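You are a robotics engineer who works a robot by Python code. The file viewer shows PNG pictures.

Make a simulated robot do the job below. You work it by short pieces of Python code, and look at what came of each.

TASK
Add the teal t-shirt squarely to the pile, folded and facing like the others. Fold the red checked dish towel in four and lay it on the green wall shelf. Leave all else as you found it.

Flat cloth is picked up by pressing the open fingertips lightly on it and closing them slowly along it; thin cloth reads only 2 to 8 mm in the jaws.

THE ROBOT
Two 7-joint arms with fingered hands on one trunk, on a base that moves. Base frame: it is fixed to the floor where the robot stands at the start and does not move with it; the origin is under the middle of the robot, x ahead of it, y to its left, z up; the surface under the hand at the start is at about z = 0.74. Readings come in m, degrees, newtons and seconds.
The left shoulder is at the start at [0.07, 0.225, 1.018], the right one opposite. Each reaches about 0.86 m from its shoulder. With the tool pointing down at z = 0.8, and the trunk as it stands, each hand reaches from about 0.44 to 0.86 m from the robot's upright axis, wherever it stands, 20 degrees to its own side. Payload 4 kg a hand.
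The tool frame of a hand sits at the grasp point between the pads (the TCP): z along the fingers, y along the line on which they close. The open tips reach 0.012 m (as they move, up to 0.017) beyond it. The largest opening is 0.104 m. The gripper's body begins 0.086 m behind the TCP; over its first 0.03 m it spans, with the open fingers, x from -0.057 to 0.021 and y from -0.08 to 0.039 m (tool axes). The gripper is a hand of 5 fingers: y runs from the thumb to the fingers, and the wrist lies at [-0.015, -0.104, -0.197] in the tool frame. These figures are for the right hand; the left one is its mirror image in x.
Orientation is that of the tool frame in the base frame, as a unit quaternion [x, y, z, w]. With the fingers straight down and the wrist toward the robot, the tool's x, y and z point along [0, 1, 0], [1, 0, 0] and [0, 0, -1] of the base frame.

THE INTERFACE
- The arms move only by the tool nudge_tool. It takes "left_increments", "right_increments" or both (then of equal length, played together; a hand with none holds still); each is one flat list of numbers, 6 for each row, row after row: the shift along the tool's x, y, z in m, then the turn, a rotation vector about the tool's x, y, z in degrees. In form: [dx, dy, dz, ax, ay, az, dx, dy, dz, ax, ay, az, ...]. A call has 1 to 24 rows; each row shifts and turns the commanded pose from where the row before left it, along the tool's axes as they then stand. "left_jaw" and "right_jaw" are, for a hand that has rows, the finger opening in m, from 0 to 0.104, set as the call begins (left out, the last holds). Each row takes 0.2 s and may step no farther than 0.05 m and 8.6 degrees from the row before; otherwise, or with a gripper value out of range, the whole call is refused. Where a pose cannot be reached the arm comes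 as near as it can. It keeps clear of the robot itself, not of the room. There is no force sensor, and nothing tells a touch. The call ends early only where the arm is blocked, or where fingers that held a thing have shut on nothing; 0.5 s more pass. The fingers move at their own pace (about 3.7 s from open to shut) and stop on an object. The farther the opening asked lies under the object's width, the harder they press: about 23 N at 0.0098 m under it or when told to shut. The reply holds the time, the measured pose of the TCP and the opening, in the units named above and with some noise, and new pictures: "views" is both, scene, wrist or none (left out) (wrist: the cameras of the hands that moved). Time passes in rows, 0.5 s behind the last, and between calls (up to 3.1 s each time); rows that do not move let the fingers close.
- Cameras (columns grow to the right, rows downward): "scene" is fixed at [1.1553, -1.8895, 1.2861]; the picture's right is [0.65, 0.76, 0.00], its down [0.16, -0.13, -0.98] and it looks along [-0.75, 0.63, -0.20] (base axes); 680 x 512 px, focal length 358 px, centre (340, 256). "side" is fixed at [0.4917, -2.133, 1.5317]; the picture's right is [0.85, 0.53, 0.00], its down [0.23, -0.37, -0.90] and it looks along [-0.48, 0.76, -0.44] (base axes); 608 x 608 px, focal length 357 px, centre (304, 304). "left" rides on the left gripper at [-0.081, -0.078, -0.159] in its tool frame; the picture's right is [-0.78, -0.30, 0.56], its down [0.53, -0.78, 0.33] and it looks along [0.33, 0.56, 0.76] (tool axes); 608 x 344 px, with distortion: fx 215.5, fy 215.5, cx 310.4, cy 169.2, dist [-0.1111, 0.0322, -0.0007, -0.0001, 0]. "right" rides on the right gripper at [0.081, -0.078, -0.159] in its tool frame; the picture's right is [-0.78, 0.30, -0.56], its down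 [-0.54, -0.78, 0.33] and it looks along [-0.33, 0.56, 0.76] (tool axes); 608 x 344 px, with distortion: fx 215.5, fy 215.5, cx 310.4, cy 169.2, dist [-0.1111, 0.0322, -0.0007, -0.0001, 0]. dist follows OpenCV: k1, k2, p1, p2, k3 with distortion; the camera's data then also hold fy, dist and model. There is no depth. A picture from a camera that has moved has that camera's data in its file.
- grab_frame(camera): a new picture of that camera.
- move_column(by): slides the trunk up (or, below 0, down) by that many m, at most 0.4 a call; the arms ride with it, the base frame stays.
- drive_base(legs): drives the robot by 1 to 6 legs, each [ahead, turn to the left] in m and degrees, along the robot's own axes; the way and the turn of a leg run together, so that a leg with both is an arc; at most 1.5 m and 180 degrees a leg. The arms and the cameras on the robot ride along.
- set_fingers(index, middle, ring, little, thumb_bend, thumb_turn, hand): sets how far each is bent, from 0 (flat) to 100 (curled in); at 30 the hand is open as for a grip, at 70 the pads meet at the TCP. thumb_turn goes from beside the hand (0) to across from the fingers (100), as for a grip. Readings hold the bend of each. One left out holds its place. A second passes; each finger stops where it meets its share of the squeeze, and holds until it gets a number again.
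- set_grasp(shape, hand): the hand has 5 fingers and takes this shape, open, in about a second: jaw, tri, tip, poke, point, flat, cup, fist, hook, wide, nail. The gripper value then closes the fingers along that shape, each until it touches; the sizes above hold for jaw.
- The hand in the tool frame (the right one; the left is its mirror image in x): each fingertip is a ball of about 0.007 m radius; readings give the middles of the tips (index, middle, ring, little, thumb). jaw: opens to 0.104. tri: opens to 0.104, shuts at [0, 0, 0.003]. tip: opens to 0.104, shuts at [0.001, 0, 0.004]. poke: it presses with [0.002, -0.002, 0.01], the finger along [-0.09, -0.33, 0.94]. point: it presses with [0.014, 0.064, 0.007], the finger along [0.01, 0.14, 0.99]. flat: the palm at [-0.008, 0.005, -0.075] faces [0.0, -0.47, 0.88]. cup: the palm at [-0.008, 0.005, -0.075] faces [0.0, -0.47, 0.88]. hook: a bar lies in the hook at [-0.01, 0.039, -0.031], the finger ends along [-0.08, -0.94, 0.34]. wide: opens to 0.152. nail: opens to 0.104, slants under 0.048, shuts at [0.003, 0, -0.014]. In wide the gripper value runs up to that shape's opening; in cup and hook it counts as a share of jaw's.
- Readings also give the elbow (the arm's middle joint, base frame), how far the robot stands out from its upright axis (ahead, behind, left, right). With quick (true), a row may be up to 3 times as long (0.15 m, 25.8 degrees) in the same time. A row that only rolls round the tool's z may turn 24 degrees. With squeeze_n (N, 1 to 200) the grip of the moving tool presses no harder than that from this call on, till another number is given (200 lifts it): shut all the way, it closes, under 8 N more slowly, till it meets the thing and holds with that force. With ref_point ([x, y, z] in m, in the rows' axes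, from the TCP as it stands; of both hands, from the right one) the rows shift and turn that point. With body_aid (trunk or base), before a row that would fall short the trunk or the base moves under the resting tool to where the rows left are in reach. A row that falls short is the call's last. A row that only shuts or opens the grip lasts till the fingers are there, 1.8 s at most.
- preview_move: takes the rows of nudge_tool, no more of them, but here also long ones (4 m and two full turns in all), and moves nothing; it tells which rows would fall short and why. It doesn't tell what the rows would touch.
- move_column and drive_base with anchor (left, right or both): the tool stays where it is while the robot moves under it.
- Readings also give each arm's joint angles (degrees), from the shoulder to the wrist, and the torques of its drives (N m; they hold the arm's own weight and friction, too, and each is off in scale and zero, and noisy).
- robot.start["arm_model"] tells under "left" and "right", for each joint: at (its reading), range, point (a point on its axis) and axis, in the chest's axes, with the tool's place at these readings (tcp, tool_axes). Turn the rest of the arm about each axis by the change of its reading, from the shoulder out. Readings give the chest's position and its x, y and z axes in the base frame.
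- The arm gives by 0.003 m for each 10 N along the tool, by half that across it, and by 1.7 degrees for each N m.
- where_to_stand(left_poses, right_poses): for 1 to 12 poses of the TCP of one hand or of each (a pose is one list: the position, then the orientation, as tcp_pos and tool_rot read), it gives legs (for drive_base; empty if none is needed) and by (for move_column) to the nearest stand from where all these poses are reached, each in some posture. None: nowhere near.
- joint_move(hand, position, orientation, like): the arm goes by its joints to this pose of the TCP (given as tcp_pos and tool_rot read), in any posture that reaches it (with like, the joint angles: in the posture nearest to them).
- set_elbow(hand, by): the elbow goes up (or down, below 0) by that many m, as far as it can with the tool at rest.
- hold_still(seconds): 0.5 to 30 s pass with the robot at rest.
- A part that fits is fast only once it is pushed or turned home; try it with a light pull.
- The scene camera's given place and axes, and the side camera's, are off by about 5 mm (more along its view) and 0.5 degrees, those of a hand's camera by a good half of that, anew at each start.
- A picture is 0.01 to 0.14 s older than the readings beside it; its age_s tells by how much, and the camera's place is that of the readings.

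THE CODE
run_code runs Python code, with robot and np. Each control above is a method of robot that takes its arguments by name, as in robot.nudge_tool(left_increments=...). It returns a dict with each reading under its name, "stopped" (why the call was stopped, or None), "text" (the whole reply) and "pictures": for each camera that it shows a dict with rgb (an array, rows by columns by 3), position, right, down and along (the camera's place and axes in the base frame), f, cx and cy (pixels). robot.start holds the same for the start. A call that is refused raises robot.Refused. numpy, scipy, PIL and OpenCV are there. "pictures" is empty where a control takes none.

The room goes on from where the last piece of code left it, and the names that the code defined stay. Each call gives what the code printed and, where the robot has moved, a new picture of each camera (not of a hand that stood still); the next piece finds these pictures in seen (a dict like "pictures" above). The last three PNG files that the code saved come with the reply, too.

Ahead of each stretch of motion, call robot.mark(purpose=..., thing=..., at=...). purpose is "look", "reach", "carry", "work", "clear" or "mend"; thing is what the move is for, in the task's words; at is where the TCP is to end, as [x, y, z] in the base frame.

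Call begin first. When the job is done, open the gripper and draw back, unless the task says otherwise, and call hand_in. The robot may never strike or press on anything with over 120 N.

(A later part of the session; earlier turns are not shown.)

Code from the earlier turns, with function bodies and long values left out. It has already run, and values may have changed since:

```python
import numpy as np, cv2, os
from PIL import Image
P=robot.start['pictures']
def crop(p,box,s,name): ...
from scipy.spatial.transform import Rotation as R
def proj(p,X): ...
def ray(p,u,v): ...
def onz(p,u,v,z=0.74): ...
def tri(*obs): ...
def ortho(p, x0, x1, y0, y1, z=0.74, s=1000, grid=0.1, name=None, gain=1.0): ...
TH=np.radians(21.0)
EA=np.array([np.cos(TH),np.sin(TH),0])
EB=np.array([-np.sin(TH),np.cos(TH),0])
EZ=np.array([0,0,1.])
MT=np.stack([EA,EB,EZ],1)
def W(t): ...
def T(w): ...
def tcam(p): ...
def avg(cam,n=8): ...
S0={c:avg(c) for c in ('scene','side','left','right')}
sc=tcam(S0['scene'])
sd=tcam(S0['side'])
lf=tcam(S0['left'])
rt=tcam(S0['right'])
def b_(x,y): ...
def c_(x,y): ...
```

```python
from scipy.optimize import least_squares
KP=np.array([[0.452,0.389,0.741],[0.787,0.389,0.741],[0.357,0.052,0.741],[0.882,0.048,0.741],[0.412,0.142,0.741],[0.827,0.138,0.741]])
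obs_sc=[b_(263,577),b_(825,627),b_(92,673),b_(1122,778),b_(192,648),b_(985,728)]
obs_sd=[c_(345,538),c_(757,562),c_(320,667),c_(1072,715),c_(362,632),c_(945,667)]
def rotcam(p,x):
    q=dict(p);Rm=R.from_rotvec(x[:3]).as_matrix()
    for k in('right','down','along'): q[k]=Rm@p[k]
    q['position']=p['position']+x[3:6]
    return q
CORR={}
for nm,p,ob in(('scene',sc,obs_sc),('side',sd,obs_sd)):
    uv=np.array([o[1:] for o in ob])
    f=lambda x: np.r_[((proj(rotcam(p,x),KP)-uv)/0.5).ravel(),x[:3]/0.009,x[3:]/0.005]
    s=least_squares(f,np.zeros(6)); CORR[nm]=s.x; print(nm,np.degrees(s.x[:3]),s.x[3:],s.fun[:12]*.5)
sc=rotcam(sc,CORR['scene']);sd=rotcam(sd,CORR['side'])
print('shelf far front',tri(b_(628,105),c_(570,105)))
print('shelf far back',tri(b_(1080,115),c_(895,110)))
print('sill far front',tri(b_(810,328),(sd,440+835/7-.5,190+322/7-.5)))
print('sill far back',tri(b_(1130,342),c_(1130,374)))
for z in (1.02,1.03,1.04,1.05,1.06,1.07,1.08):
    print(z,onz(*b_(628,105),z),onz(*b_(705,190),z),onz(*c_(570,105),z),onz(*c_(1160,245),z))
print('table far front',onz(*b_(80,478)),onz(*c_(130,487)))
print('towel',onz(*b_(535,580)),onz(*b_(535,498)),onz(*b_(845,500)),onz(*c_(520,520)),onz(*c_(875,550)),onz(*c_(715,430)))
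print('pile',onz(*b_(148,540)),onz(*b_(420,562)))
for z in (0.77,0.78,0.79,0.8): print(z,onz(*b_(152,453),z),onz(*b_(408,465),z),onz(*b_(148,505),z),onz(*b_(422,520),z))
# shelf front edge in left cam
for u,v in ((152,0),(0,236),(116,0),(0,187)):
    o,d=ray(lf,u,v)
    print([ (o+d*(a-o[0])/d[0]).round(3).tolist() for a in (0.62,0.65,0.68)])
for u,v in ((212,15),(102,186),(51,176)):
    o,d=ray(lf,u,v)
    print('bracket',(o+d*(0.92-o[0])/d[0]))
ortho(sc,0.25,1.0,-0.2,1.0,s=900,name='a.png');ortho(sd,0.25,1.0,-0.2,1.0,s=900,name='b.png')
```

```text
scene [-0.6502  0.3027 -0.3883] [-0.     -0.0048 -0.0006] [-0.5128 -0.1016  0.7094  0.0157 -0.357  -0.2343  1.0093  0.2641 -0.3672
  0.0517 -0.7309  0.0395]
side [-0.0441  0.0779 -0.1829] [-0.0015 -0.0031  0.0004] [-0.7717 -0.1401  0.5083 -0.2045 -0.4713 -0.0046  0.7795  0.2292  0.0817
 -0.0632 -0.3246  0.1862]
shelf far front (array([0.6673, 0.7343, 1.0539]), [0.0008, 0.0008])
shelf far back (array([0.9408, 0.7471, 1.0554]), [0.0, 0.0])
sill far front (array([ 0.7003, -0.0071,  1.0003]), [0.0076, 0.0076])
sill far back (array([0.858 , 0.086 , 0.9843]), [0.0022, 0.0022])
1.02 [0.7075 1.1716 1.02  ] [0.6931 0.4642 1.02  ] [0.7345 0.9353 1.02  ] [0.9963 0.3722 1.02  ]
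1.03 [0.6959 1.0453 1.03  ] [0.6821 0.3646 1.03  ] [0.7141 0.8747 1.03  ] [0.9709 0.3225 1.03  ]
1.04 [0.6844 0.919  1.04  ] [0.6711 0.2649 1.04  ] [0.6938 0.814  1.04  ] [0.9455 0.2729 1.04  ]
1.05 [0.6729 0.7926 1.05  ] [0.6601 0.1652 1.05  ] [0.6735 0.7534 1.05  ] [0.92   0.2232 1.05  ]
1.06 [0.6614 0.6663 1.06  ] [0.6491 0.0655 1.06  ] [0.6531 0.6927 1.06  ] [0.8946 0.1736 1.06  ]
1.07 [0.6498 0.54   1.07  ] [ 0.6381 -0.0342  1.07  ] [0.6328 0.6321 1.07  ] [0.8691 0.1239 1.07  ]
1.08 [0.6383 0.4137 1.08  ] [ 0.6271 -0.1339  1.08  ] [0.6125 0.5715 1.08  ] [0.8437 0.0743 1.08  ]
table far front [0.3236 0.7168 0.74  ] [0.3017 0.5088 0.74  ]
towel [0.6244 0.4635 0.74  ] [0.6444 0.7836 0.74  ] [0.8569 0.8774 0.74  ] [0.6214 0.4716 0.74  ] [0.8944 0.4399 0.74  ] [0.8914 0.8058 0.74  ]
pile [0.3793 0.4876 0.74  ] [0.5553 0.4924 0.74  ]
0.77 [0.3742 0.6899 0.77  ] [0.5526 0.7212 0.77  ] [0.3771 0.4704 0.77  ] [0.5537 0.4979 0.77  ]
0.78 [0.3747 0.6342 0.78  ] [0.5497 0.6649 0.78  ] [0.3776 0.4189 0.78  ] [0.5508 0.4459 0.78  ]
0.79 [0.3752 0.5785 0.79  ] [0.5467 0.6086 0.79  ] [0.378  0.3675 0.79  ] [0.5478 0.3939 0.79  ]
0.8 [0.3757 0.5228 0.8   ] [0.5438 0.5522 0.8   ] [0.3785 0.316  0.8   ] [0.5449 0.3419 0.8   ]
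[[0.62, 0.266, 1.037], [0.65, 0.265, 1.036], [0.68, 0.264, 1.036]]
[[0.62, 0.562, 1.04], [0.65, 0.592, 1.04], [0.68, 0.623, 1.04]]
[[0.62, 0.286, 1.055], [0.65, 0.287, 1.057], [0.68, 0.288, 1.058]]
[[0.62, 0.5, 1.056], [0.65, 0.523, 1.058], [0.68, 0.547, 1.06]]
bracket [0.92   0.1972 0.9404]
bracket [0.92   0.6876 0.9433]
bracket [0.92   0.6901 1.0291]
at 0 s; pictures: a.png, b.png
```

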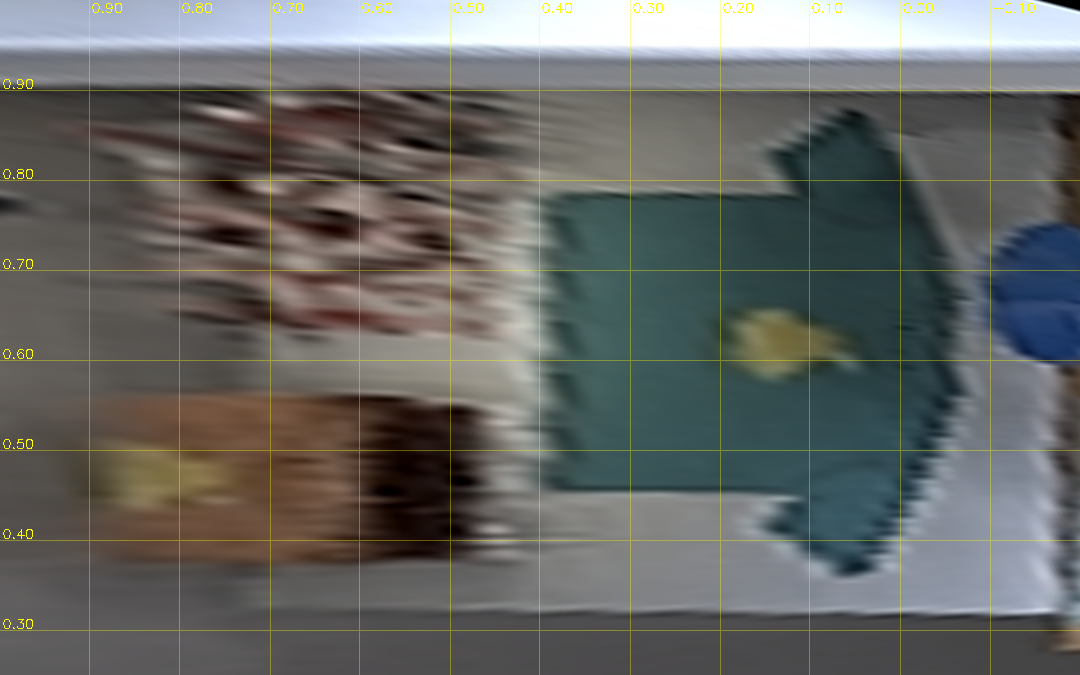

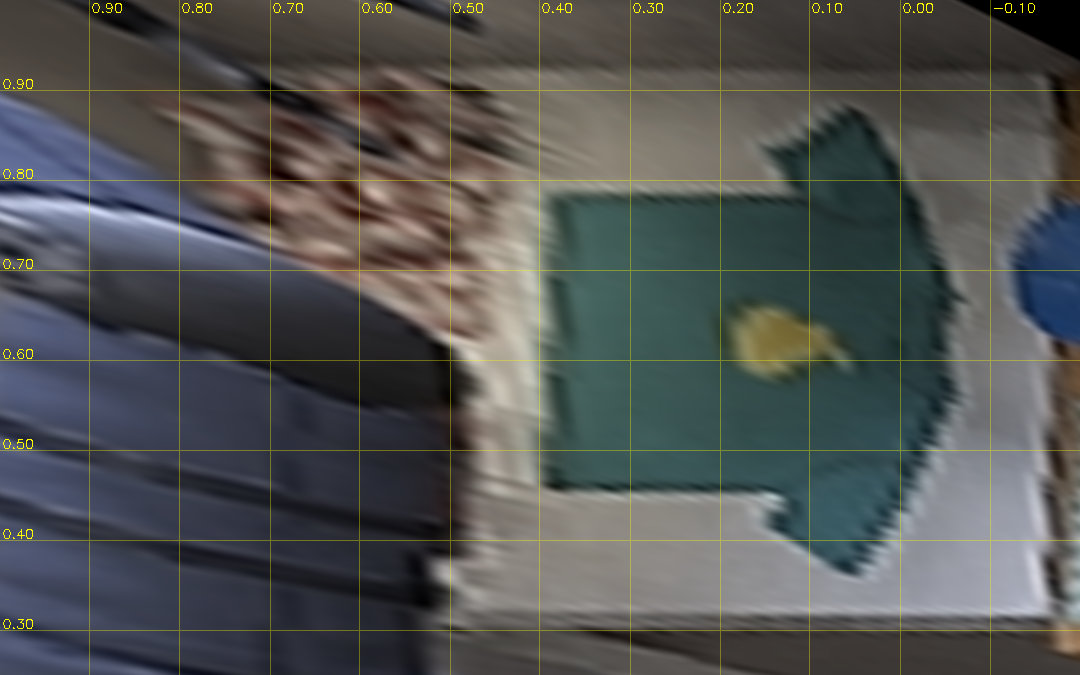

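```python
# wall base line from the side camera (floor z=0)
def s4(x,y): return (sd,330+x/4-.5,150+y/4-.5)
def c4(x,y): return (sc,380+x/4-.5,150+y/4-.5)
print('baseboard foot',onz(*s4(120,668),0),onz(*s4(420,697),0),onz(*s4(640,715),0), onz(*c4(5,682),0))
print('far leg foot',onz(*s4(455,708),0),'brown leg',onz(*s4(510,982),0),'bin',onz(*s4(50,722),0))
# sill front edge: lines along b -> intersect in (a,z)
def azline(p,u,v):
    o,d=ray(p,u,v); return o[[0,2]],d[[0,2]]
def isect(l1,l2):
    t=np.linalg.solve(np.c_[l1[1],-l2[1]],l2[0]-l1[0]); return l1[0]+t[0]*l1[1]
print('sill lower edge',isect(azline(rt,241,75),azline(*c4(1168,690))), isect(azline(rt,60,0),azline(*c4(1000,510))))
print('sill upper edge',isect(azline(rt,241,68),azline(*c4(1180,655))))
for z in (0.95,0.96,0.97,0.98,0.99,1.0): print(z,onz(*b_(815,328),z),onz(*b_(1130,342),z),onz(*c_(1130,374),z))
AM=robot.start['arm_model']
def fk(h,q,full=False):
    m=AM[h];Rm=np.eye(3);t=np.zeros(3);pts=[];axs=[]
    for i in range(7):
        ax=np.array(m['axis'][i]);ax=ax/np.linalg.norm(ax);p=np.array(m['point'][i])
        pts.append(Rm@p+t);axs.append(Rm@ax)
        Ri=cv2.Rodrigues(ax*np.radians(q[i]-m['at'][i]))[0]
        t=Rm@(p-Ri@p)+t;Rm=Rm@Ri
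    P_=Rm@np.array(m['tcp'])+t;RR=Rm@np.array(m['tool_axes']).T
    return (P_,RR,np.array(pts),np.array(axs)) if full else (P_,RR)
for h in('left','right'):
    o=fk(h,AM[h]['at'],True);print(h,np.linalg.norm(o[2][3]-o[2][1]),np.linalg.norm(o[2][5]-o[2][3]))
r=robot.preview_move(left_increments=[0,0.05,0,0,0,0]);print(r['text']);print(r.keys())
```

```text
baseboard foot [-0.3595  0.7524  0.    ] [0.2948 0.7393 0.    ] [0.7476 0.7453 0.    ] [-0.7636  0.7391  0.    ]
far leg foot [0.3627 0.7026 0.    ] brown leg [ 0.3127 -0.2123  0.    ] bin [-0.4929  0.4776  0.    ]
sill lower edge [0.7085 0.9482] [0.7196 0.9337]
sill upper edge [0.8805 0.7975]
0.95 [0.7444 0.3139 0.95  ] [0.9058 0.3273 0.95  ] [0.9364 0.2367 0.95  ]
0.96 [0.7342 0.2395 0.96  ] [0.8908 0.2525 0.96  ] [0.9151 0.1953 0.96  ]
0.97 [0.724  0.1651 0.97  ] [0.8757 0.1777 0.97  ] [0.8937 0.154  0.97  ]
0.98 [0.7138 0.0906 0.98  ] [0.8607 0.1029 0.98  ] [0.8724 0.1126 0.98  ]
0.99 [0.7035 0.0162 0.99  ] [0.8457 0.0281 0.99  ] [0.851  0.0713 0.99  ]
1.0 [ 0.6933 -0.0582  1.    ] [ 0.8306 -0.0467  1.    ] [0.8296 0.0299 1.    ]
left 0.3306262693737447 0.3107188600648503
right 0.33055852734425106 0.3106538427253074
every row is in reach
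left fingertips at the last pose, as now bent (base frame): [[0.404, 0.455, 0.878], [0.405, 0.472, 0.877], [0.406, 0.489, 0.882], [0.403, 0.504, 0.901], [0.287, 0.461, 0.879]]
dict_keys(['stopped', 'text', 'every row is in reach', 'left fingertips at the last pose, as now bent (base frame)', 'pictures'])
at 0 s; pictures: scene, side
```

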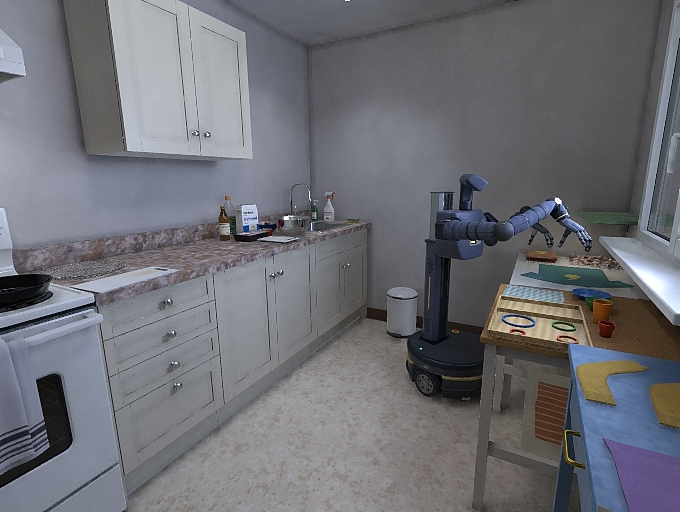

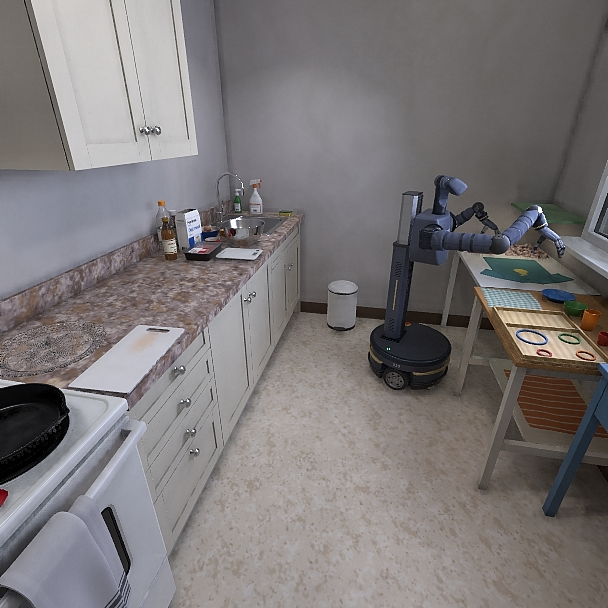

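```python
from scipy.spatial.transform import Slerp
R0=np.array([[0,1,0],[1,0,0],[0,0,-1.]]).T
def ori(yaw=0,tilt=0,roll=0):
    # table-frame tool orientation: yaw about z, tilt>0 fingers point forward, roll>0 fingers point to the hand's left
    return R.from_euler('z',yaw,degrees=True).as_matrix()@R.from_euler('x',roll,degrees=True).as_matrix()@R.from_euler('y',-tilt,degrees=True).as_matrix()@R0
def chestT(st):
    a,b,hd,z=st
    return np.array([a,b,z]),R.from_euler('z',hd,degrees=True).as_matrix()
def ik(h,p,Rt,st,q0,it=60):
    c,Rc=chestT(st);pc=Rc.T@(np.asarray(p)-c);Rtc=Rc.T@Rt
    q=np.array(q0,float);rg=np.array(AM[h]['range']);mid=rg.mean(1);half=(rg[:,1]-rg[:,0])/2
    for i in range(it):
        P_,RR,pts,axs=fk(h,q,True)
        e=np.r_[pc-P_,R.from_matrix(Rtc@RR.T).as_rotvec()*0.3]
        J=np.r_[np.cross(axs,P_-pts).T,axs.T*0.3]
        Ji=J.T@np.linalg.inv(J@J.T+1e-4*np.eye(6))
        x=(q-mid)/half;g=-np.sign(x)*np.maximum(abs(x)-0.75,0)*0.3
        dq=Ji@e+(np.eye(7)-Ji@J)@g*(i<it-8)
        n=abs(dq).max(); dq=dq*min(1,0.2/max(n,1e-9))
        q=np.clip(q+np.degrees(dq),rg[:,0],rg[:,1])
        if abs(dq).max()<1e-4:break
    P_,RR,pts,axs=fk(h,q,True)
    return q,np.linalg.norm(pc-P_),np.degrees(np.linalg.norm(R.from_matrix(Rtc@RR.T).as_rotvec())),pts@Rc.T+c
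def test(h,poses,st,q0,verbose=True):
    q=q0
    for p,Rt in poses:
        q,e,er,pts=ik(h,p,Rt,st,q)
        rg=np.array(AM[h]['range']);mg=np.minimum(q-rg[:,0],rg[:,1]-q).min()
        if verbose:print(h[0],np.round(p,3),'err %.3f %.1f'%(e,er),'margin %.0f'%mg,q.round(0),'elb',pts[3].round(2),'wr',pts[5].round(2))
    return q
qL=AM['left']['at'];qR=AM['right']['at']
for st in ([-0.09,0.0,15,1.018],[-0.09,0.0,15,1.2]):
    print(st)
    a=test('left',[([.53,.372,.75],ori()),([.56,.372,.94],ori()),([.38,.372,.75],ori()),([.557,.372,.75],ori()),([.38,.372,.93],ori())],st,qL)
    b=test('right',[([.53,-.02,.75],ori()),([.56,-.02,.94],ori()),([.38,-.02,.75],ori()),([.557,-.02,.75],ori()),([.38,-.02,.93],ori())],st,qR)
for st in ([0.0,0.05,35,1.25],[0.02,0.0,50,1.25],[0.05,0.15,40,1.3]):
    print(st)
    test('left',[([.395,.165,.75],ori(75,0,-8)),([.395,.165,1.0],ori(75,0,-8)),([.395,.48,1.02],ori(75,0,-8)),([.395,.69,.79],ori(75,0,-8))],st,a)
    test('right',[([.54,.165,.75],ori(105,0,8)),([.54,.165,1.0],ori(105,0,8)),([.54,.48,1.02],ori(105,0,8)),([.54,.69,.79],ori(105,0,8))],st,b)
```

```text
[-0.09, 0.0, 15, 1.018]
l [0.53  0.372 0.75 ] err 0.072 7.0 margin 0 [-66. 147.  41.  76.  96. -24.  36.] elb [0.13 0.47 1.12] wr [0.41 0.43 0.99]
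l [0.56  0.372 0.94 ] err 0.043 4.4 margin 0 [-66. 147.  65.  62. 104. -53.  18.] elb [0.13 0.46 1.13] wr [0.44 0.43 1.14]
l [0.38  0.372 0.75 ] err 0.000 0.0 margin 10 [-56. 136.  29. 112.  55. -27.  73.] elb [0.06 0.51 1.14] wr [0.28 0.39 0.95]
l [0.557 0.372 0.75 ] err 0.113 10.8 margin 0 [-66. 147.  42.  69. 104. -25.  28.] elb [0.13 0.47 1.12] wr [0.42 0.45 1.01]
l [0.38  0.372 0.93 ] err 0.000 0.0 margin 18 [-38. 129.  43. 110.  95. -47.  38.] elb [-0.    0.51  1.18] wr [0.28 0.39 1.13]
r [ 0.53 -0.02  0.75] err 0.000 0.0 margin 31 [ 71.  41. -78. 103.  40. -84.  77.] elb [ 0.33 -0.33  0.94] wr [ 0.43 -0.04  0.95]
r [ 0.56 -0.02  0.94] err 0.000 0.0 margin 25 [ 99.  39. -81.  94.  63. -90.  67.] elb [ 0.34 -0.31  1.06] wr [ 0.46 -0.04  1.14]
r [ 0.38 -0.02  0.75] err 0.000 0.0 margin 12 [  89.   42. -104.  132.   44.  -91.  109.] elb [ 0.34 -0.33  1.01] wr [ 0.28 -0.04  0.95]
r [ 0.557 -0.02   0.75 ] err 0.000 0.0 margin 44 [  90.   39. -103.   97.   51.  -70.   84.] elb [ 0.34 -0.32  1.01] wr [ 0.45 -0.04  0.95]
r [ 0.38 -0.02  0.93] err 0.000 0.0 margin 15 [ 123.   42. -103.  129.   79.  -89.  100.] elb [ 0.3  -0.34  1.16] wr [ 0.28 -0.04  1.13]
[-0.09, 0.0, 15, 1.2]
l [0.53  0.372 0.75 ] err 0.268 23.1 margin 0 [-66. 147.  30.  74.  32. -10. 104.] elb [0.13 0.47 1.3 ] wr [0.4  0.47 1.14]
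l [0.56  0.372 0.94 ] err 0.195 26.9 margin 0 [-62. 147.   8.  78.  17.   5. 144.] elb [0.12 0.47 1.31] wr [0.33 0.54 1.1 ]
l [0.38  0.372 0.75 ] err 0.143 13.3 margin 0 [-66. 147.  19.  99.  -5. -25. 139.] elb [0.13 0.47 1.3 ] wr [0.3  0.41 1.04]
l [0.557 0.372 0.75 ] err 0.290 26.2 margin 0 [-66. 147.  25.  69.  17.  -6. 126.] elb [0.13 0.47 1.3 ] wr [0.39 0.51 1.14]
l [0.38  0.372 0.93 ] err 0.000 0.0 margin 6 [-52. 141.  22. 111.  50. -22.  84.] elb [0.08 0.49 1.35] wr [0.28 0.39 1.13]
r [ 0.53 -0.02  0.75] err 0.000 0.0 margin 50 [ 56.  35. -86.  87.  24. -65.  84.] elb [ 0.31 -0.31  1.05] wr [ 0.43 -0.04  0.95]
r [ 0.56 -0.02  0.94] err 0.000 0.0 margin 35 [ 74.  40. -79.  97.  42. -80.  73.] elb [ 0.33 -0.32  1.13] wr [ 0.46 -0.04  1.14]
r [ 0.38 -0.02  0.75] err 0.000 0.0 margin 31 [ 50.  40. -93. 113.  12. -83. 101.] elb [ 0.28 -0.34  1.03] wr [ 0.28 -0.04  0.95]
r [ 0.557 -0.02   0.75 ] err 0.000 0.0 margin 54 [ 60.  33. -89.  81.  27. -61.  83.] elb [ 0.32 -0.29  1.05] wr [ 0.45 -0.04  0.95]
r [ 0.38 -0.02  0.93] err 0.000 0.0 margin 12 [ 81.  43. -97. 132.  41. -94. 105.] elb [ 0.33 -0.34  1.16] wr [ 0.28 -0.04  1.13]
[0.0, 0.05, 35, 1.25]
l [0.395 0.165 0.75 ] err 0.499 40.5 margin 0 [ -66.  147.   61.  127.   58. -106.  172.] elb [0.05 0.56 1.36] wr [0.24 0.35 1.23]
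l [0.395 0.165 1.   ] err 0.305 40.9 margin 0 [ -66.  147.   74.  124.   79. -100.  172.] elb [0.05 0.56 1.36] wr [0.26 0.34 1.3 ]
l [0.395 0.48  1.02 ] err 0.062 7.8 margin 0 [-66. 147.  58. 107.  65. -76. 129.] elb [0.05 0.56 1.36] wr [0.31 0.43 1.24]
l [0.395 0.69  0.79 ] err 0.255 23.2 margin 0 [-66. 147.  25.  75.  51. -32. 138.] elb [0.05 0.57 1.35] wr [0.28 0.67 1.17]
r [0.54  0.165 0.75 ] err 0.000 0.0 margin 18 [  76.   39. -129.   70.  -19.   31.   91.] elb [ 0.51 -0.11  1.17] wr [0.61 0.08 0.94]
r [0.54  0.165 1.   ] err 0.000 0.0 margin 32 [ 101.   57. -115.   96.  -52.   50.  133.] elb [ 0.5  -0.2   1.28] wr [0.61 0.08 1.19]
r [0.54 0.48 1.02] err 0.001 0.2 margin 5 [  87.  -11. -103.    7.  -43.   70.  123.] elb [0.4  0.15 1.23] wr [0.61 0.39 1.21]
r [0.54 0.69 0.79] err 0.177 13.1 margin 8 [ 67. -15. -97.  18. -60.  33. 127.] elb [0.36 0.15 1.13] wr [0.48 0.42 1.01]
[0.02, 0.0, 50, 1.25]
l [0.395 0.165 0.75 ] err 0.544 51.4 margin 0 [ -66.  147.   62.  132.   55. -112.  172.] elb [-0.06  0.51  1.36] wr [0.16 0.33 1.24]
l [0.395 0.165 1.   ] err 0.347 50.4 margin 0 [ -66.  147.   76.  128.   73. -100.  172.] elb [-0.06  0.51  1.36] wr [0.18 0.32 1.3 ]
l [0.395 0.48  1.02 ] err 0.167 19.0 margin 0 [-66. 147.  62.  98.  64. -70. 119.] elb [-0.06  0.51  1.36] wr [0.24 0.49 1.28]
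l [0.395 0.69  0.79 ] err 0.371 32.9 margin 0 [-66. 147.  34.  67.  53. -30. 126.] elb [-0.07  0.51  1.35] wr [0.15 0.69 1.22]
r [0.54  0.165 0.75 ] err 0.000 0.0 margin 13 [  78.   54. -134.   82.  -10.   20.   85.] elb [ 0.56 -0.1   1.19] wr [0.61 0.08 0.94]
r [0.54  0.165 1.   ] err 0.000 0.0 margin 27 [ 103.   76. -115.  108.  -63.   48.  145.] elb [ 0.54 -0.22  1.26] wr [0.61 0.08 1.19]
r [0.54 0.48 1.02] err 0.000 0.0 margin 33 [  94.   18. -111.   44.  -42.   53.  139.] elb [0.51 0.1  1.27] wr [0.61 0.39 1.21]
r [0.54 0.69 0.79] err 0.180 6.6 margin 0 [ 68. -10. -99.   2. -40.  47. 118.] elb [0.37 0.18 1.12] wr [0.52 0.43 1.01]
[0.05, 0.15, 40, 1.3]
l [0.395 0.165 0.75 ] err 0.595 37.6 margin 0 [ -66.  147.   64.  137.   68. -114.  172.] elb [0.06 0.66 1.41] wr [0.23 0.43 1.29]
l [0.395 0.165 1.   ] err 0.396 35.3 margin 0 [ -66.  147.   77.  134.   82. -101.  172.] elb [0.06 0.66 1.41] wr [0.24 0.42 1.35]
l [0.395 0.48  1.02 ] err 0.157 21.9 margin 0 [-66. 147.  60. 121.  60. -85. 151.] elb [0.06 0.66 1.41] wr [0.29 0.49 1.28]
l [0.395 0.69  0.79 ] err 0.301 28.8 margin 0 [-66. 147.  29.  93.  33. -49. 159.] elb [0.05 0.67 1.4 ] wr [0.28 0.7  1.18]
r [0.54  0.165 0.75 ] err 0.000 0.0 margin 19 [  66.   57. -128.   82.  -13.   23.   72.] elb [ 0.55 -0.07  1.21] wr [0.61 0.08 0.94]
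r [0.54  0.165 1.   ] err 0.000 0.0 margin 29 [  92.   85. -113.  115.  -64.   48.  131.] elb [ 0.5  -0.2   1.29] wr [0.61 0.08 1.19]
r [0.54 0.48 1.02] err 0.000 0.0 margin 27 [  96.   29. -117.   78.  -50.   38.  145.] elb [0.57 0.1  1.32] wr [0.61 0.39 1.21]
r [0.54 0.69 0.79] err 0.111 4.0 margin 11 [ 61. -10. -98.  13. -48.  42. 116.] elb [0.42 0.26 1.14] wr [0.54 0.5  1.  ]
at 0 s; pictures: none, as the robot has not moved
```

```python
LAST={}
def upd(r):
    global LAST
    LAST=r; return r
def pose(h,r=None):
    r=r or LAST
    return T(r[h+'_tcp_pos']), MT.T@R.from_quat(r[h+'_tool_rot']).as_matrix()
def stand(r=None):
    r=r or LAST
    x,y,hd=r['robot x, y, heading'];t=T([x,y,0]);return [t[0],t[1],hd-21,r['chest position'][2]]
def rep(r=None):
    r=r or LAST
    print('t',r['time_s'],'stopped',r['stopped'],'stand',np.round(stand(r),3))
    for h in('left','right'):
        p,Rt=pose(h,r);e=R.from_matrix(Rt@R0.T).as_euler('ZXY',degrees=True)
        print(h,p.round(4),'yaw,roll,tilt',np.round([e[0],e[1],-e[2]],1),'w',r[h+'_width'],'elb',T(r[h+'_elbow']).round(2),'q',r[h+'_joint angles'],'tq',r[h+'_joint torques'])
def mark(purpose,thing,at): robot.mark(purpose=purpose,thing=thing,at=[float(v) for v in W(at)])
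mark('reach','teal t-shirt',[0.53,0.372,0.75])
upd(robot.move_column(by=0.15));rep()
upd(robot.drive_base(legs=[[-0.07,38]]));rep()
V1={c:tcam(avg(c,4)) for c in('left','right')}
ortho(V1['left'],0.25,1.0,-0.2,0.85,s=1100,name='a.png',gain=1.2)
ortho(V1['right'],0.25,1.0,-0.2,0.85,s=1100,name='b.png',gain=1.4)
crop(V1['left'],(0,0,608,344),2,'c.png')
```

```text
t 2.4 stopped None stand [  0.      0.    -20.9     1.167]
left [0.4428 0.325  1.0298] yaw,roll,tilt [-21.    0.1   0.2] w 0.1036 elb [0.14 0.48 1.02] q [-37.1, 52.9, 76.4, 134.4, 82.4, -95.9, 8.0] tq [0.97, 7.09, 7.69, 0.08, -0.16, 0.76, 0.22]
right [ 0.5763 -0.193   1.112 ] yaw,roll,tilt [-21.   -0.1  -0.1] w 0.1036 elb [ 0.28 -0.38  1.2 ] q [94.1, 9.1, -69.8, 81.0, 55.5, -97.1, 63.7] tq [19.25, 0.72, 6.25, -0.95, -0.5, 0.29, 0.08]
t 4.7 stopped None stand [-0.07   0.001 17.     1.167]
left [0.0808 0.5308 1.0308] yaw,roll,tilt [17.2  0.2  0.2] w 0.1036 elb [-0.25  0.47  1.02] q [-37.0, 53.1, 76.4, 134.5, 82.5, -95.9, 8.2] tq [0.51, 7.17, 7.24, 0.04, -0.3, 0.79, 0.24]
right [0.5051 0.2059 1.1122] yaw,roll,tilt [17.2 -0.1 -0.1] w 0.1036 elb [ 0.39 -0.13  1.2 ] q [94.1, 9.2, -69.7, 81.1, 55.5, -97.2, 63.7] tq [18.52, 0.88, 6.5, -1.11, -0.51, 0.45, 0.09]
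at 5 s; pictures: scene, right, left, side, a.png, b.png, c.png
```

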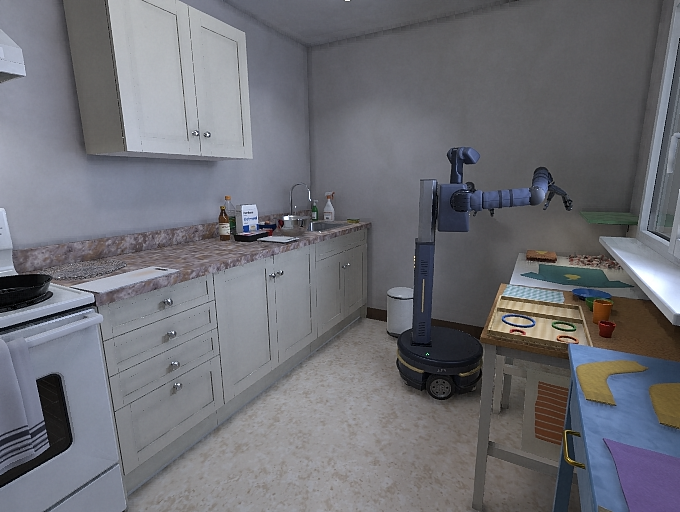

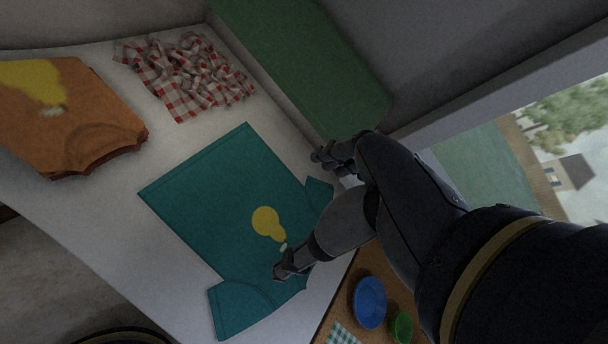

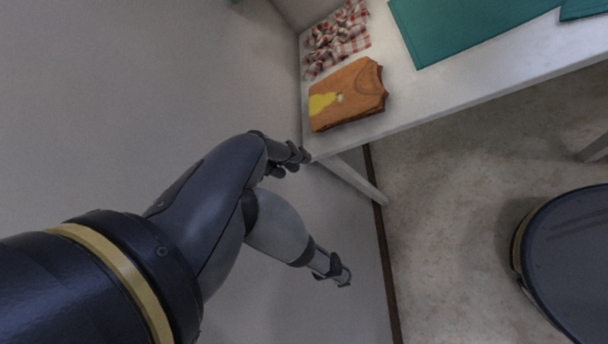

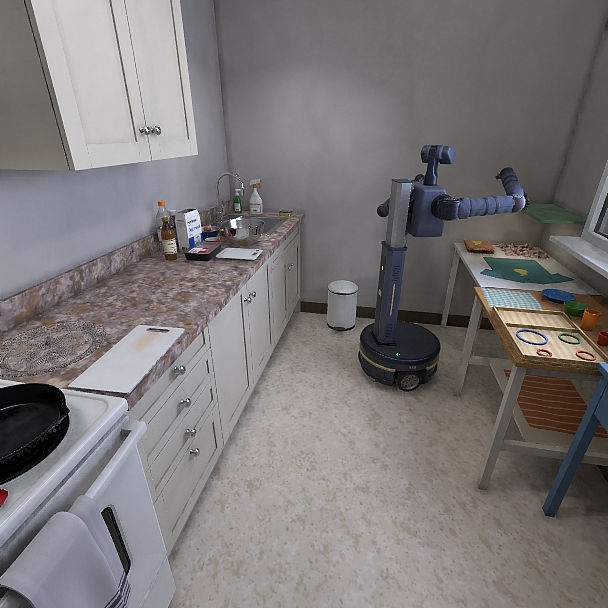

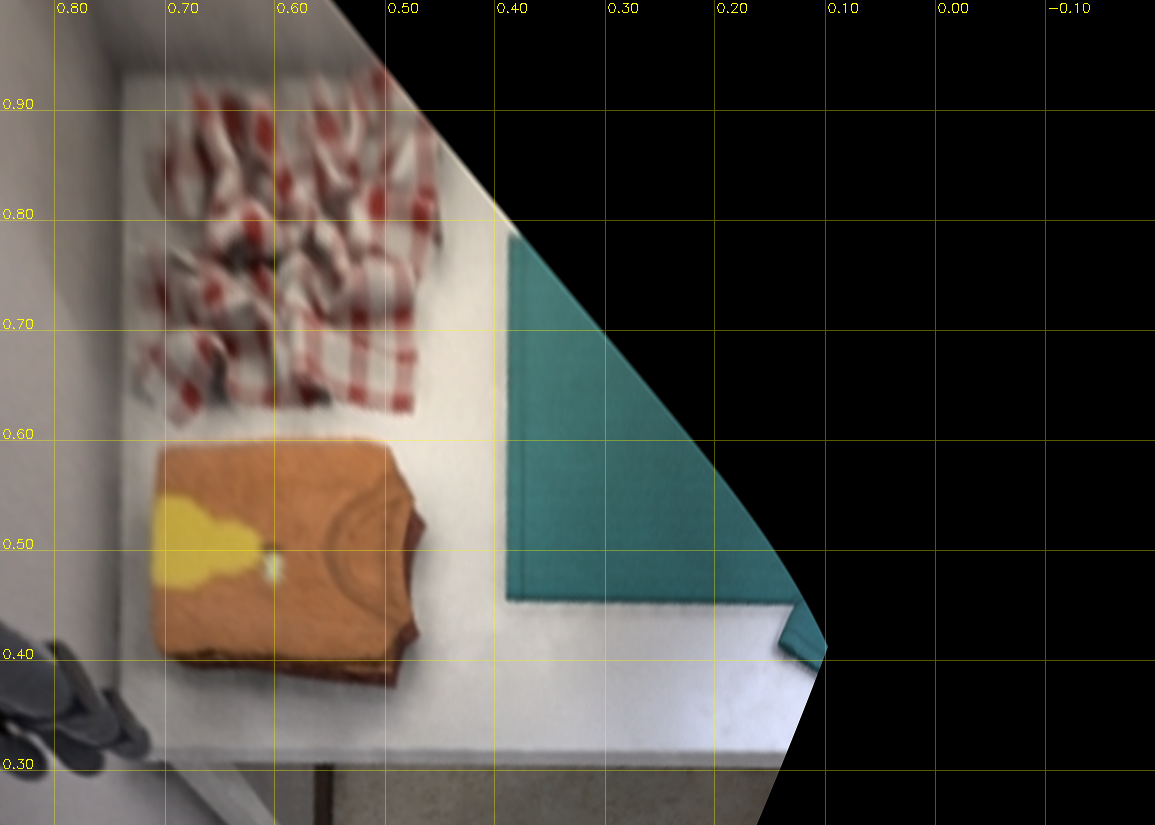

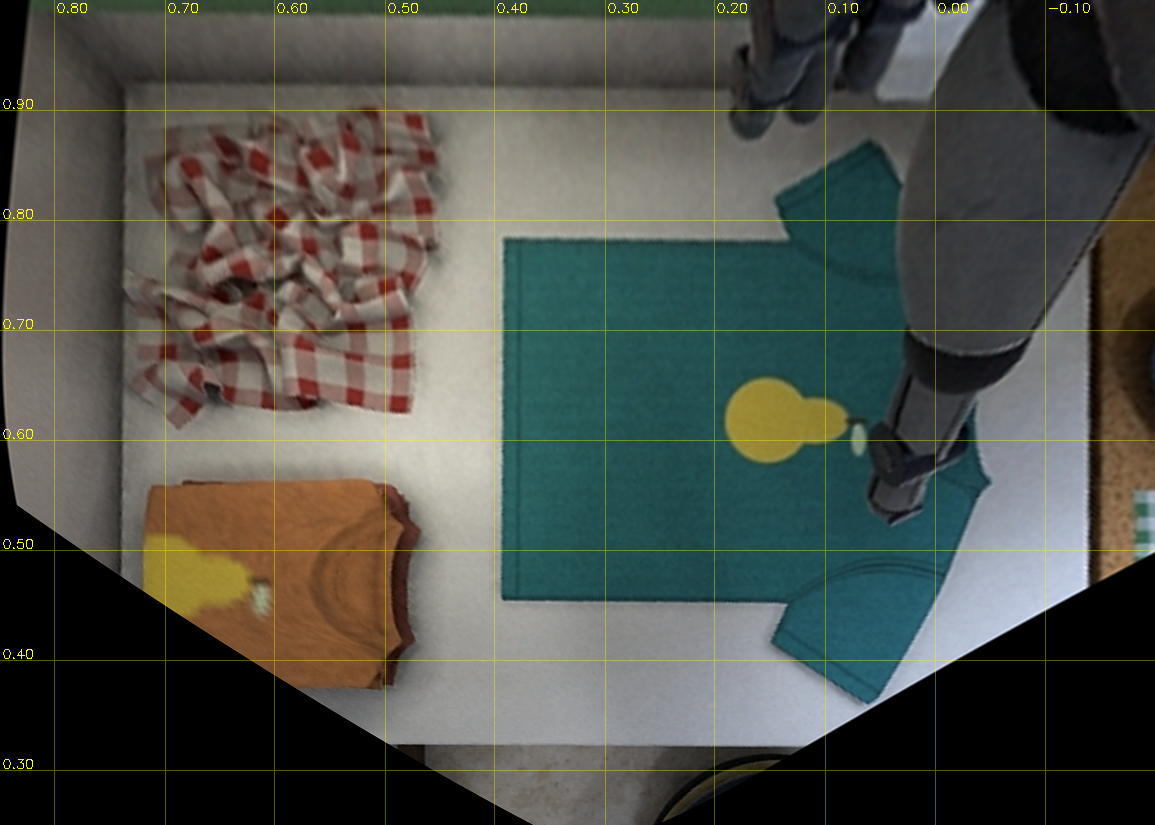

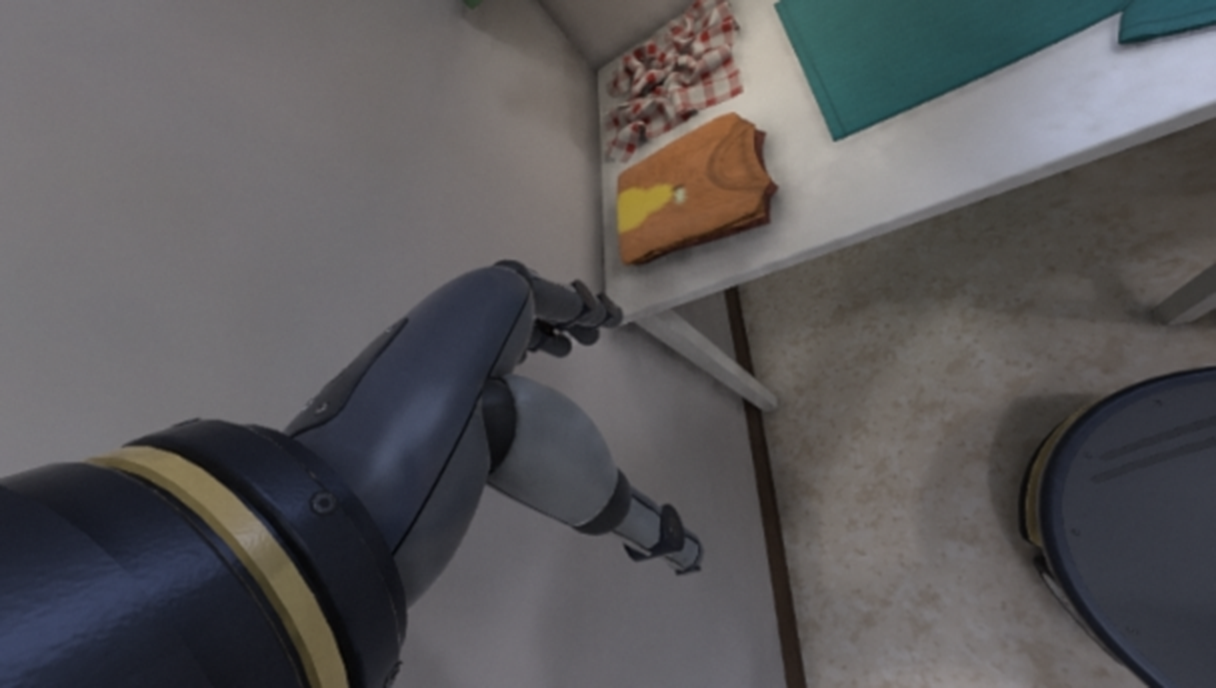

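```python
def opx(p,c,r,x1,y1,s): return proj(p,[x1-(r+.5)/s,y1-(c+.5)/s,0.74])
views={'L0':(lf,'left'),'R0':(rt,'right'),'L1':(V1['left'],'left'),'R1':(V1['right'],'right')}
O=[]
for n,(c,r) in dict(nt=(934,708),nl=(834,645),na=(853,604),fa=(853,236),fl=(838,190),ft=(938,128),nf=(1058,362),nn=(1058,483),leaf=(923,438),pear=(831,418)).items(): O.append(('L0',n,opx(lf,c,r,1.0,0.9,1100)))
for n,(c,r) in dict(hn=(506,600),na=(794,604),nl=(778,644),tc=(413,413),tb=(122,77)).items(): O.append(('L1',n,opx(V1['left'],c,r,1.0,0.85,1100)))
for n,(c,r) in dict(hn=(501,600),na=(790,602),nl=(771,641),nt=(873,704),nn=(991,483),fa=(789,240),fl=(775,201),ft=(872,139),leaf=(858,439),pear=(767,420),tc=(411,413),tb=(124,84)).items(): O.append(('R1',n,opx(V1['right'],c,r,1.0,0.85,1100)))
for n,(c,r) in dict(nf=(616,349),nn=(654,449),fl=(371,279),ft=(440,198),fa=(402,310),leaf=(525,459)).items(): O.append(('R0',n,opx(S0['right'],c,r,1.0,0.8,1000)))
names=sorted({o[1] for o in O})
def mount(p,x):
    q=dict(p);C=np.stack([p['right'],p['down'],p['along']],1);C2=C@R.from_rotvec(x[:3]).as_matrix()
    q['right'],q['down'],q['along']=C2.T;q['position']=p['position']+C@x[3:6];return q
X0=np.array([onz(views[v][0],*uv) for n in names for v,nn,uv in [[o for o in O if o[1]==n][0]]])
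flat=[i for i,n in enumerate(names) if n in('na','fa','nf','nn','leaf','pear','hn')]
def f(x):
    m={'left':x[:6],'right':x[6:12]};z=x[12];X=x[13:].reshape(-1,3);res=[]
    for v,n,uv in O: res+=list((proj(mount(views[v][0],m[views[v][1]]),X[names.index(n)])-uv)/0.6)
    return np.r_[res,x[:3]/.005,x[3:6]/.003,x[6:9]/.005,x[9:12]/.003,(X[flat,2]-z)/.0007]
s=least_squares(f,np.r_[np.zeros(12),0.74,X0.ravel()])
MC={'left':s.x[:6],'right':s.x[6:12]}
cov=np.linalg.inv(s.jac.T@s.jac)
print(np.degrees(s.x[:3]),s.x[3:6],np.degrees(s.x[6:9]),s.x[9:12],'z',s.x[12],'+-',cov[12,12]**.5,'rms',np.sqrt(np.mean(s.fun[:2*len(O)]**2))*.6)
for n,X in zip(names,s.x[13:].reshape(-1,3)):print(n,X)
def cam(c,n=3):
    p=tcam(avg(c,n))
    return mount(p,MC[c]) if c in MC else rotcam(p,CORR[c])
L1=mount(V1['left'],MC['left']);R1=mount(V1['right'],MC['right'])
print('pile leaf',tri((L1,*opx(V1['left'],273,567,1,.85,1100)),(R1,*opx(V1['right'],261,599,1,.85,1100))))
a=ortho(L1,0.33,0.62,0.42,0.77,z=0.768,s=2000,grid=0.05,gain=1.2);b=ortho(R1,0.33,0.62,0.42,0.77,z=0.768,s=2000,grid=0.05,gain=1.5)
Image.fromarray(np.hstack([a,b])).save('a.png')
ortho(R1,0.58,0.95,0.42,0.77,z=0.75,s=2600,grid=0.05,gain=1.6,name='b.png')
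```

```text
[-0.0446  0.3016  0.0512] [-0.0005  0.0015  0.0028] [-0.1142  0.2681 -0.2304] [ 0.0008  0.0026 -0.0036] z 0.7365906496641192 +- 0.002843455102139555 rms 0.2910661688992004
fa [0.7839 0.1247 0.7365]
fl [0.8201 0.1399 0.7405]
ft [0.8766 0.0485 0.737 ]
hn [0.452  0.3896 0.7367]
leaf [0.5992 0.0625 0.7371]
na [0.4503 0.1255 0.7364]
nf [ 0.6703 -0.0627  0.7364]
nl [0.4135 0.1414 0.7364]
nn [ 0.5611 -0.0627  0.7364]
nt [0.3558 0.0449 0.7289]
pear [0.6185 0.1452 0.7367]
tb [0.9245 0.7355 0.736 ]
tc [0.624  0.4733 0.735 ]
pile leaf (array([0.4497, 0.5884, 0.7689]), [0.0, 0.0])
at 5 s; pictures: a.png, b.png
```

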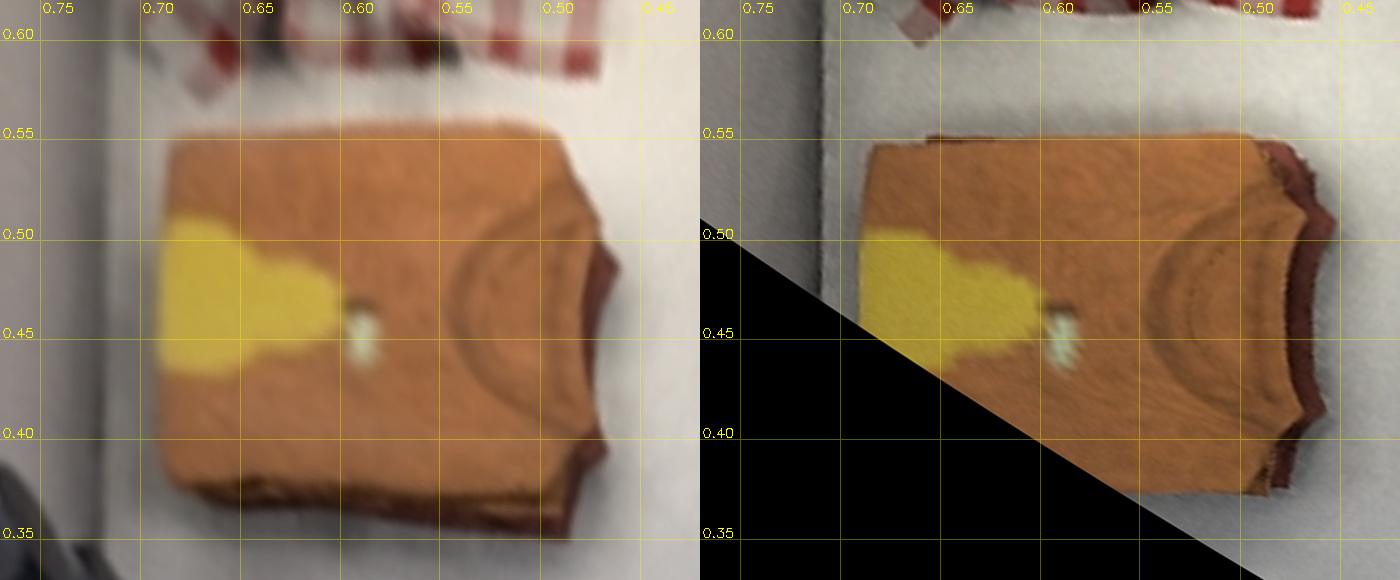

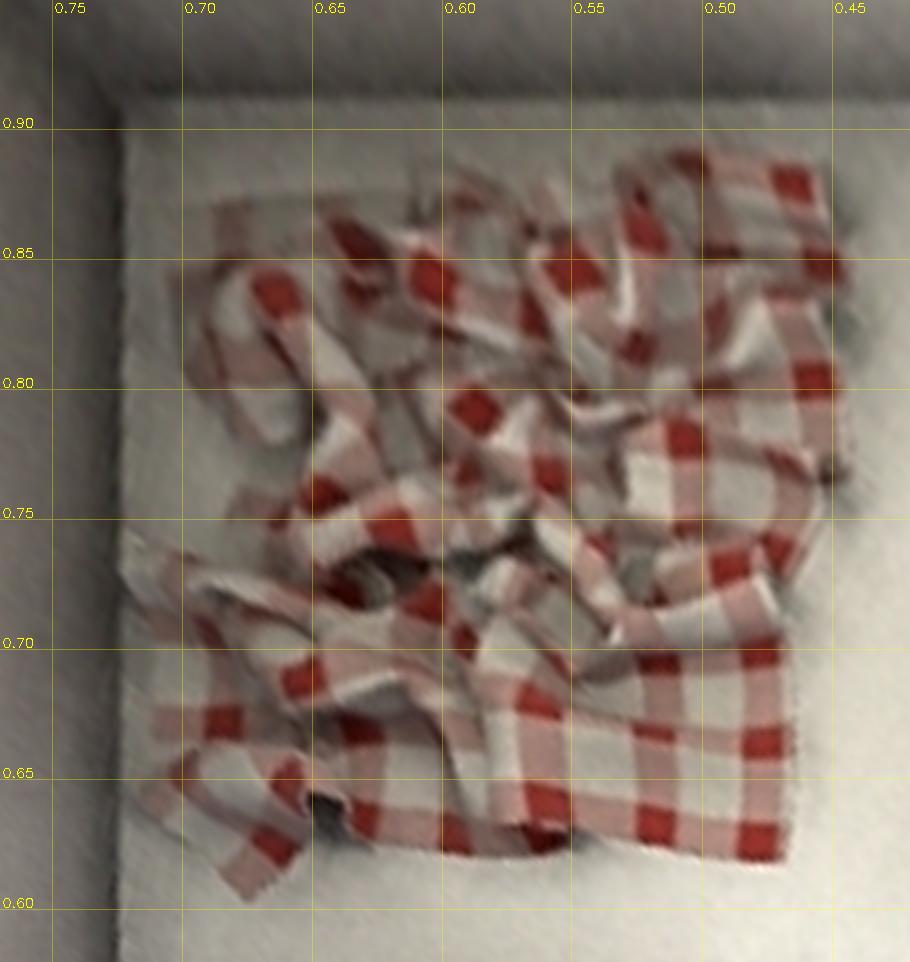

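```python
from scipy.interpolate import CubicSpline, PchipInterpolator
CMD={}
def sync(*hs):
    for h in hs or('left','right'): CMD[h]=pose(h)
def rows_of(start,poses):
    p,Rt=start;out=[]
    for p2,R2 in poses:
        p2=np.asarray(p2,float)
        out+=list(Rt.T@(p2-p))+list(R.from_matrix(Rt.T@R2).as_rotvec(degrees=True));p,Rt=p2,R2
    return [float(v) for v in out]
def curve(start,way,n,ease=True):
    # smooth path through waypoints, n rows
    ps=np.array([start[0]]+[w[0] for w in way],float);Rs=R.from_matrix([start[1]]+[w[1] for w in way])
    ang=np.array([(Rs[i].inv()*Rs[i+1]).magnitude() for i in range(len(way))])
    d=np.maximum(np.linalg.norm(np.diff(ps,axis=0),axis=1),ang*0.3)+1e-6
    s=np.r_[0,np.cumsum(d)]/d.sum()
    t=np.arange(1,n+1)/n
    if ease: t=0.6*t+0.4*(0.5-0.5*np.cos(np.pi*t))
    t=np.clip(t,0,1);s[-1]=1
    P_=PchipInterpolator(s,ps)(t);RR=Slerp(s,Rs)(t).as_matrix()
    return list(zip(P_,RR))
def okrows(rows):
    a=np.array(rows).reshape(-1,6);return np.linalg.norm(a[:,:3],axis=1).max()<=0.049 and np.linalg.norm(a[:,3:],axis=1).max()<=8.4
def plan(L=None,Rr=None,n=None,ease=True):
    ways={h:w for h,w in(('left',L),('right',Rr)) if w is not None}
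    k=n or 1
    while True:
        ps={h:curve(CMD[h],w,k,ease) for h,w in ways.items()}
        if all(okrows(rows_of(CMD[h],ps[h])) for h in ps):return ps
        k+=1
def run(ps,jaw=None,views=None,**kw):
    n=len(next(iter(ps.values())));i=0
    while i<n:
        a={h+'_increments':rows_of(CMD[h],ps[h][i:i+24]) for h in ps}
        if jaw is not None and i==0:
            for h in ps:
                j=jaw.get(h) if isinstance(jaw,dict) else jaw
                if j is not None:a[h+'_jaw']=j
        if views:a['views']=views
        r=upd(robot.nudge_tool(**a,**kw))
        for h in ps:CMD[h]=ps[h][i:i+24][-1]
        if r['stopped'] or 'short' in r['text']:
            print('!!',r['text'][:900]);return r
        i+=24
    return r
def go(L=None,Rr=None,n=None,jaw=None,ease=True,**kw): return run(plan(L,Rr,n,ease),jaw,**kw)
def prev(L=None,Rr=None):
    a={h+'_increments':rows_of(CMD[h],w) for h,w in(('left',L),('right',Rr)) if w is not None}
    t=robot.preview_move(**a)['text'];print('\n'.join(l for l in t.split('\n') if 'fingertips at' not in l))
sync()
bL,bR=0.368,-0.012
def both(a,z,o=None): 
    o=ori() if o is None else o
    return ([a,bL,z],o),([a,bR,z],o)
seq=[both(.528,.78),both(.528,.75),both(.56,.95),both(.375,.75),both(.553,.75),both(.375,.94),both(.553,.75)]
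prev([s[0] for s in seq],[s[1] for s in seq])
qn=[60,35,-80,90,30,-70,80]
test('left',[s[0] for s in seq],stand(),qn);
```

```text
every row is in reach
l [0.528 0.368 0.78 ] err 0.000 0.0 margin 56 [ 67.  33. -85.  70.  56. -43.  31.] elb [0.14 0.47 1.06] wr [0.42 0.38 0.98]
l [0.528 0.368 0.75 ] err 0.000 0.0 margin 54 [ 64.  31. -86.  66.  55. -39.  30.] elb [0.14 0.46 1.04] wr [0.42 0.38 0.95]
l [0.56  0.368 0.95 ] err 0.000 0.0 margin 55 [ 83.  32. -80.  71.  68. -59.  24.] elb [0.16 0.47 1.13] wr [0.46 0.38 1.15]
l [0.375 0.368 0.75 ] err 0.000 0.0 margin 41 [ 58.  55. -88. 103.  35. -43.  52.] elb [0.02 0.54 1.06] wr [0.27 0.38 0.95]
l [0.553 0.368 0.75 ] err 0.000 0.0 margin 50 [ 68.  27. -90.  57.  62. -36.  26.] elb [0.16 0.44 1.05] wr [0.45 0.38 0.95]
l [0.375 0.368 0.94 ] err 0.000 0.0 margin 27 [ 81.  62. -85. 117.  60. -61.  44.] elb [0.01 0.56 1.14] wr [0.27 0.38 1.14]
l [0.553 0.368 0.75 ] err 0.000 0.0 margin 50 [ 68.  27. -91.  57.  62. -36.  26.] elb [0.16 0.44 1.05] wr [0.45 0.38 0.95]
at 5 s; pictures: scene, side
```

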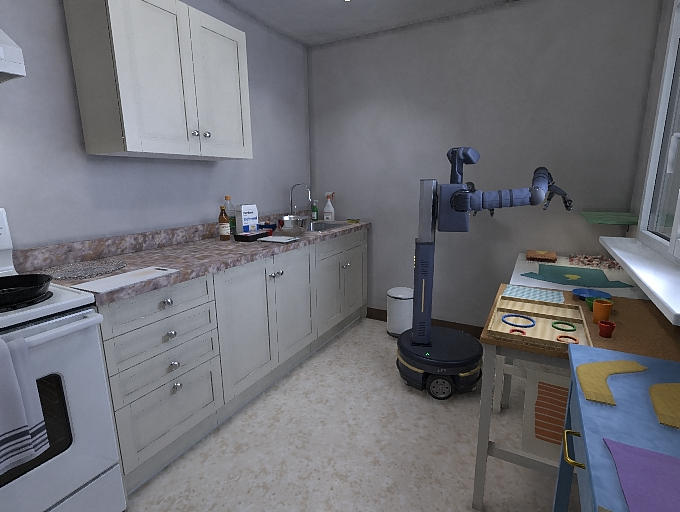

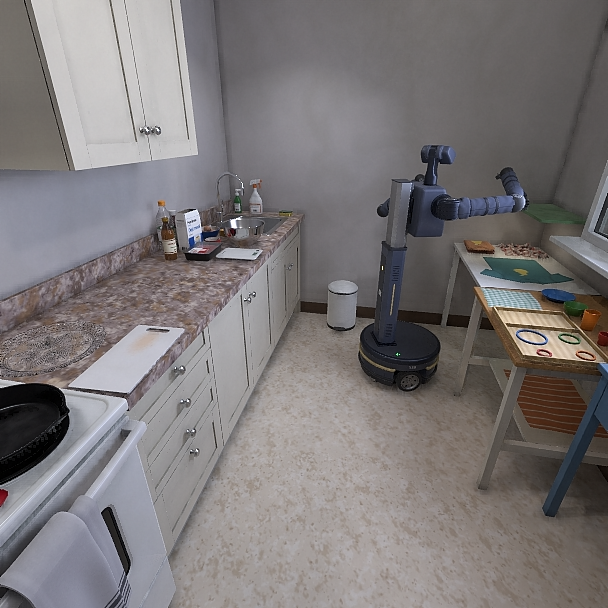

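```python
mark('reach','teal t-shirt',[0.528,bL,0.765])
go(L=[([0.42,0.39,0.88],ori(3)),([0.528,bL,0.765],ori())],Rr=[([0.525,0.02,0.88],ori(3)),([0.528,bR,0.765],ori())],n=16,jaw=0.046)
rep();print(LAST['left_fingertips'],LAST['right_fingertips'],LAST['left_bend'])
def look(z=0.738,box=(0.28,0.93,-0.17,0.55),s=1000,n=3):
    global CL,CR
    CL=cam('left',n);CR=cam('right',n)
    a=ortho(CL,*box,z=z,s=s,gain=1.25);b=ortho(CR,*box,z=z,s=s,gain=1.5)
    Image.fromarray(np.hstack([a,b])).save('a.png')
look()
```

```text
t 9.2 stopped None stand [-0.07   0.001 17.     1.167]
left [0.5279 0.3675 0.7656] yaw,roll,tilt [-0.2  0.1  0.1] w 0.0451 elb [0.11 0.41 0.95] q [43.0, 21.9, -39.2, 69.2, 34.8, -58.5, 8.6] tq [15.21, 1.55, 7.28, 4.42, -0.38, 0.89, 0.21]
right [ 0.5277 -0.0125  0.7649] yaw,roll,tilt [ 0.   0.1 -0.1] w 0.0455 elb [ 0.34 -0.32  1.03] q [57.8, 41.1, -84.0, 99.8, 25.8, -73.5, 86.3] tq [14.97, 2.9, 6.17, 0.87, -0.55, 0.14, 0.08]
[[-0.006, 0.0302, 0.0041], [0.0109, 0.0303, 0.004], [0.0265, 0.0311, -0.0001], [0.0418, 0.0326, -0.0123], [-0.0005, -0.0314, 0.0027]] [[0.0056, 0.0296, 0.0033], [-0.0115, 0.0297, 0.0047], [-0.0275, 0.031, 0.0001], [-0.0415, 0.0319, -0.0127], [-0.0004, -0.0306, 0.003]] [53.0, 52.0, 52.0, 52.0, 53.0, 100.0]
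at 9 s; pictures: scene, right, left, side, a.png
```

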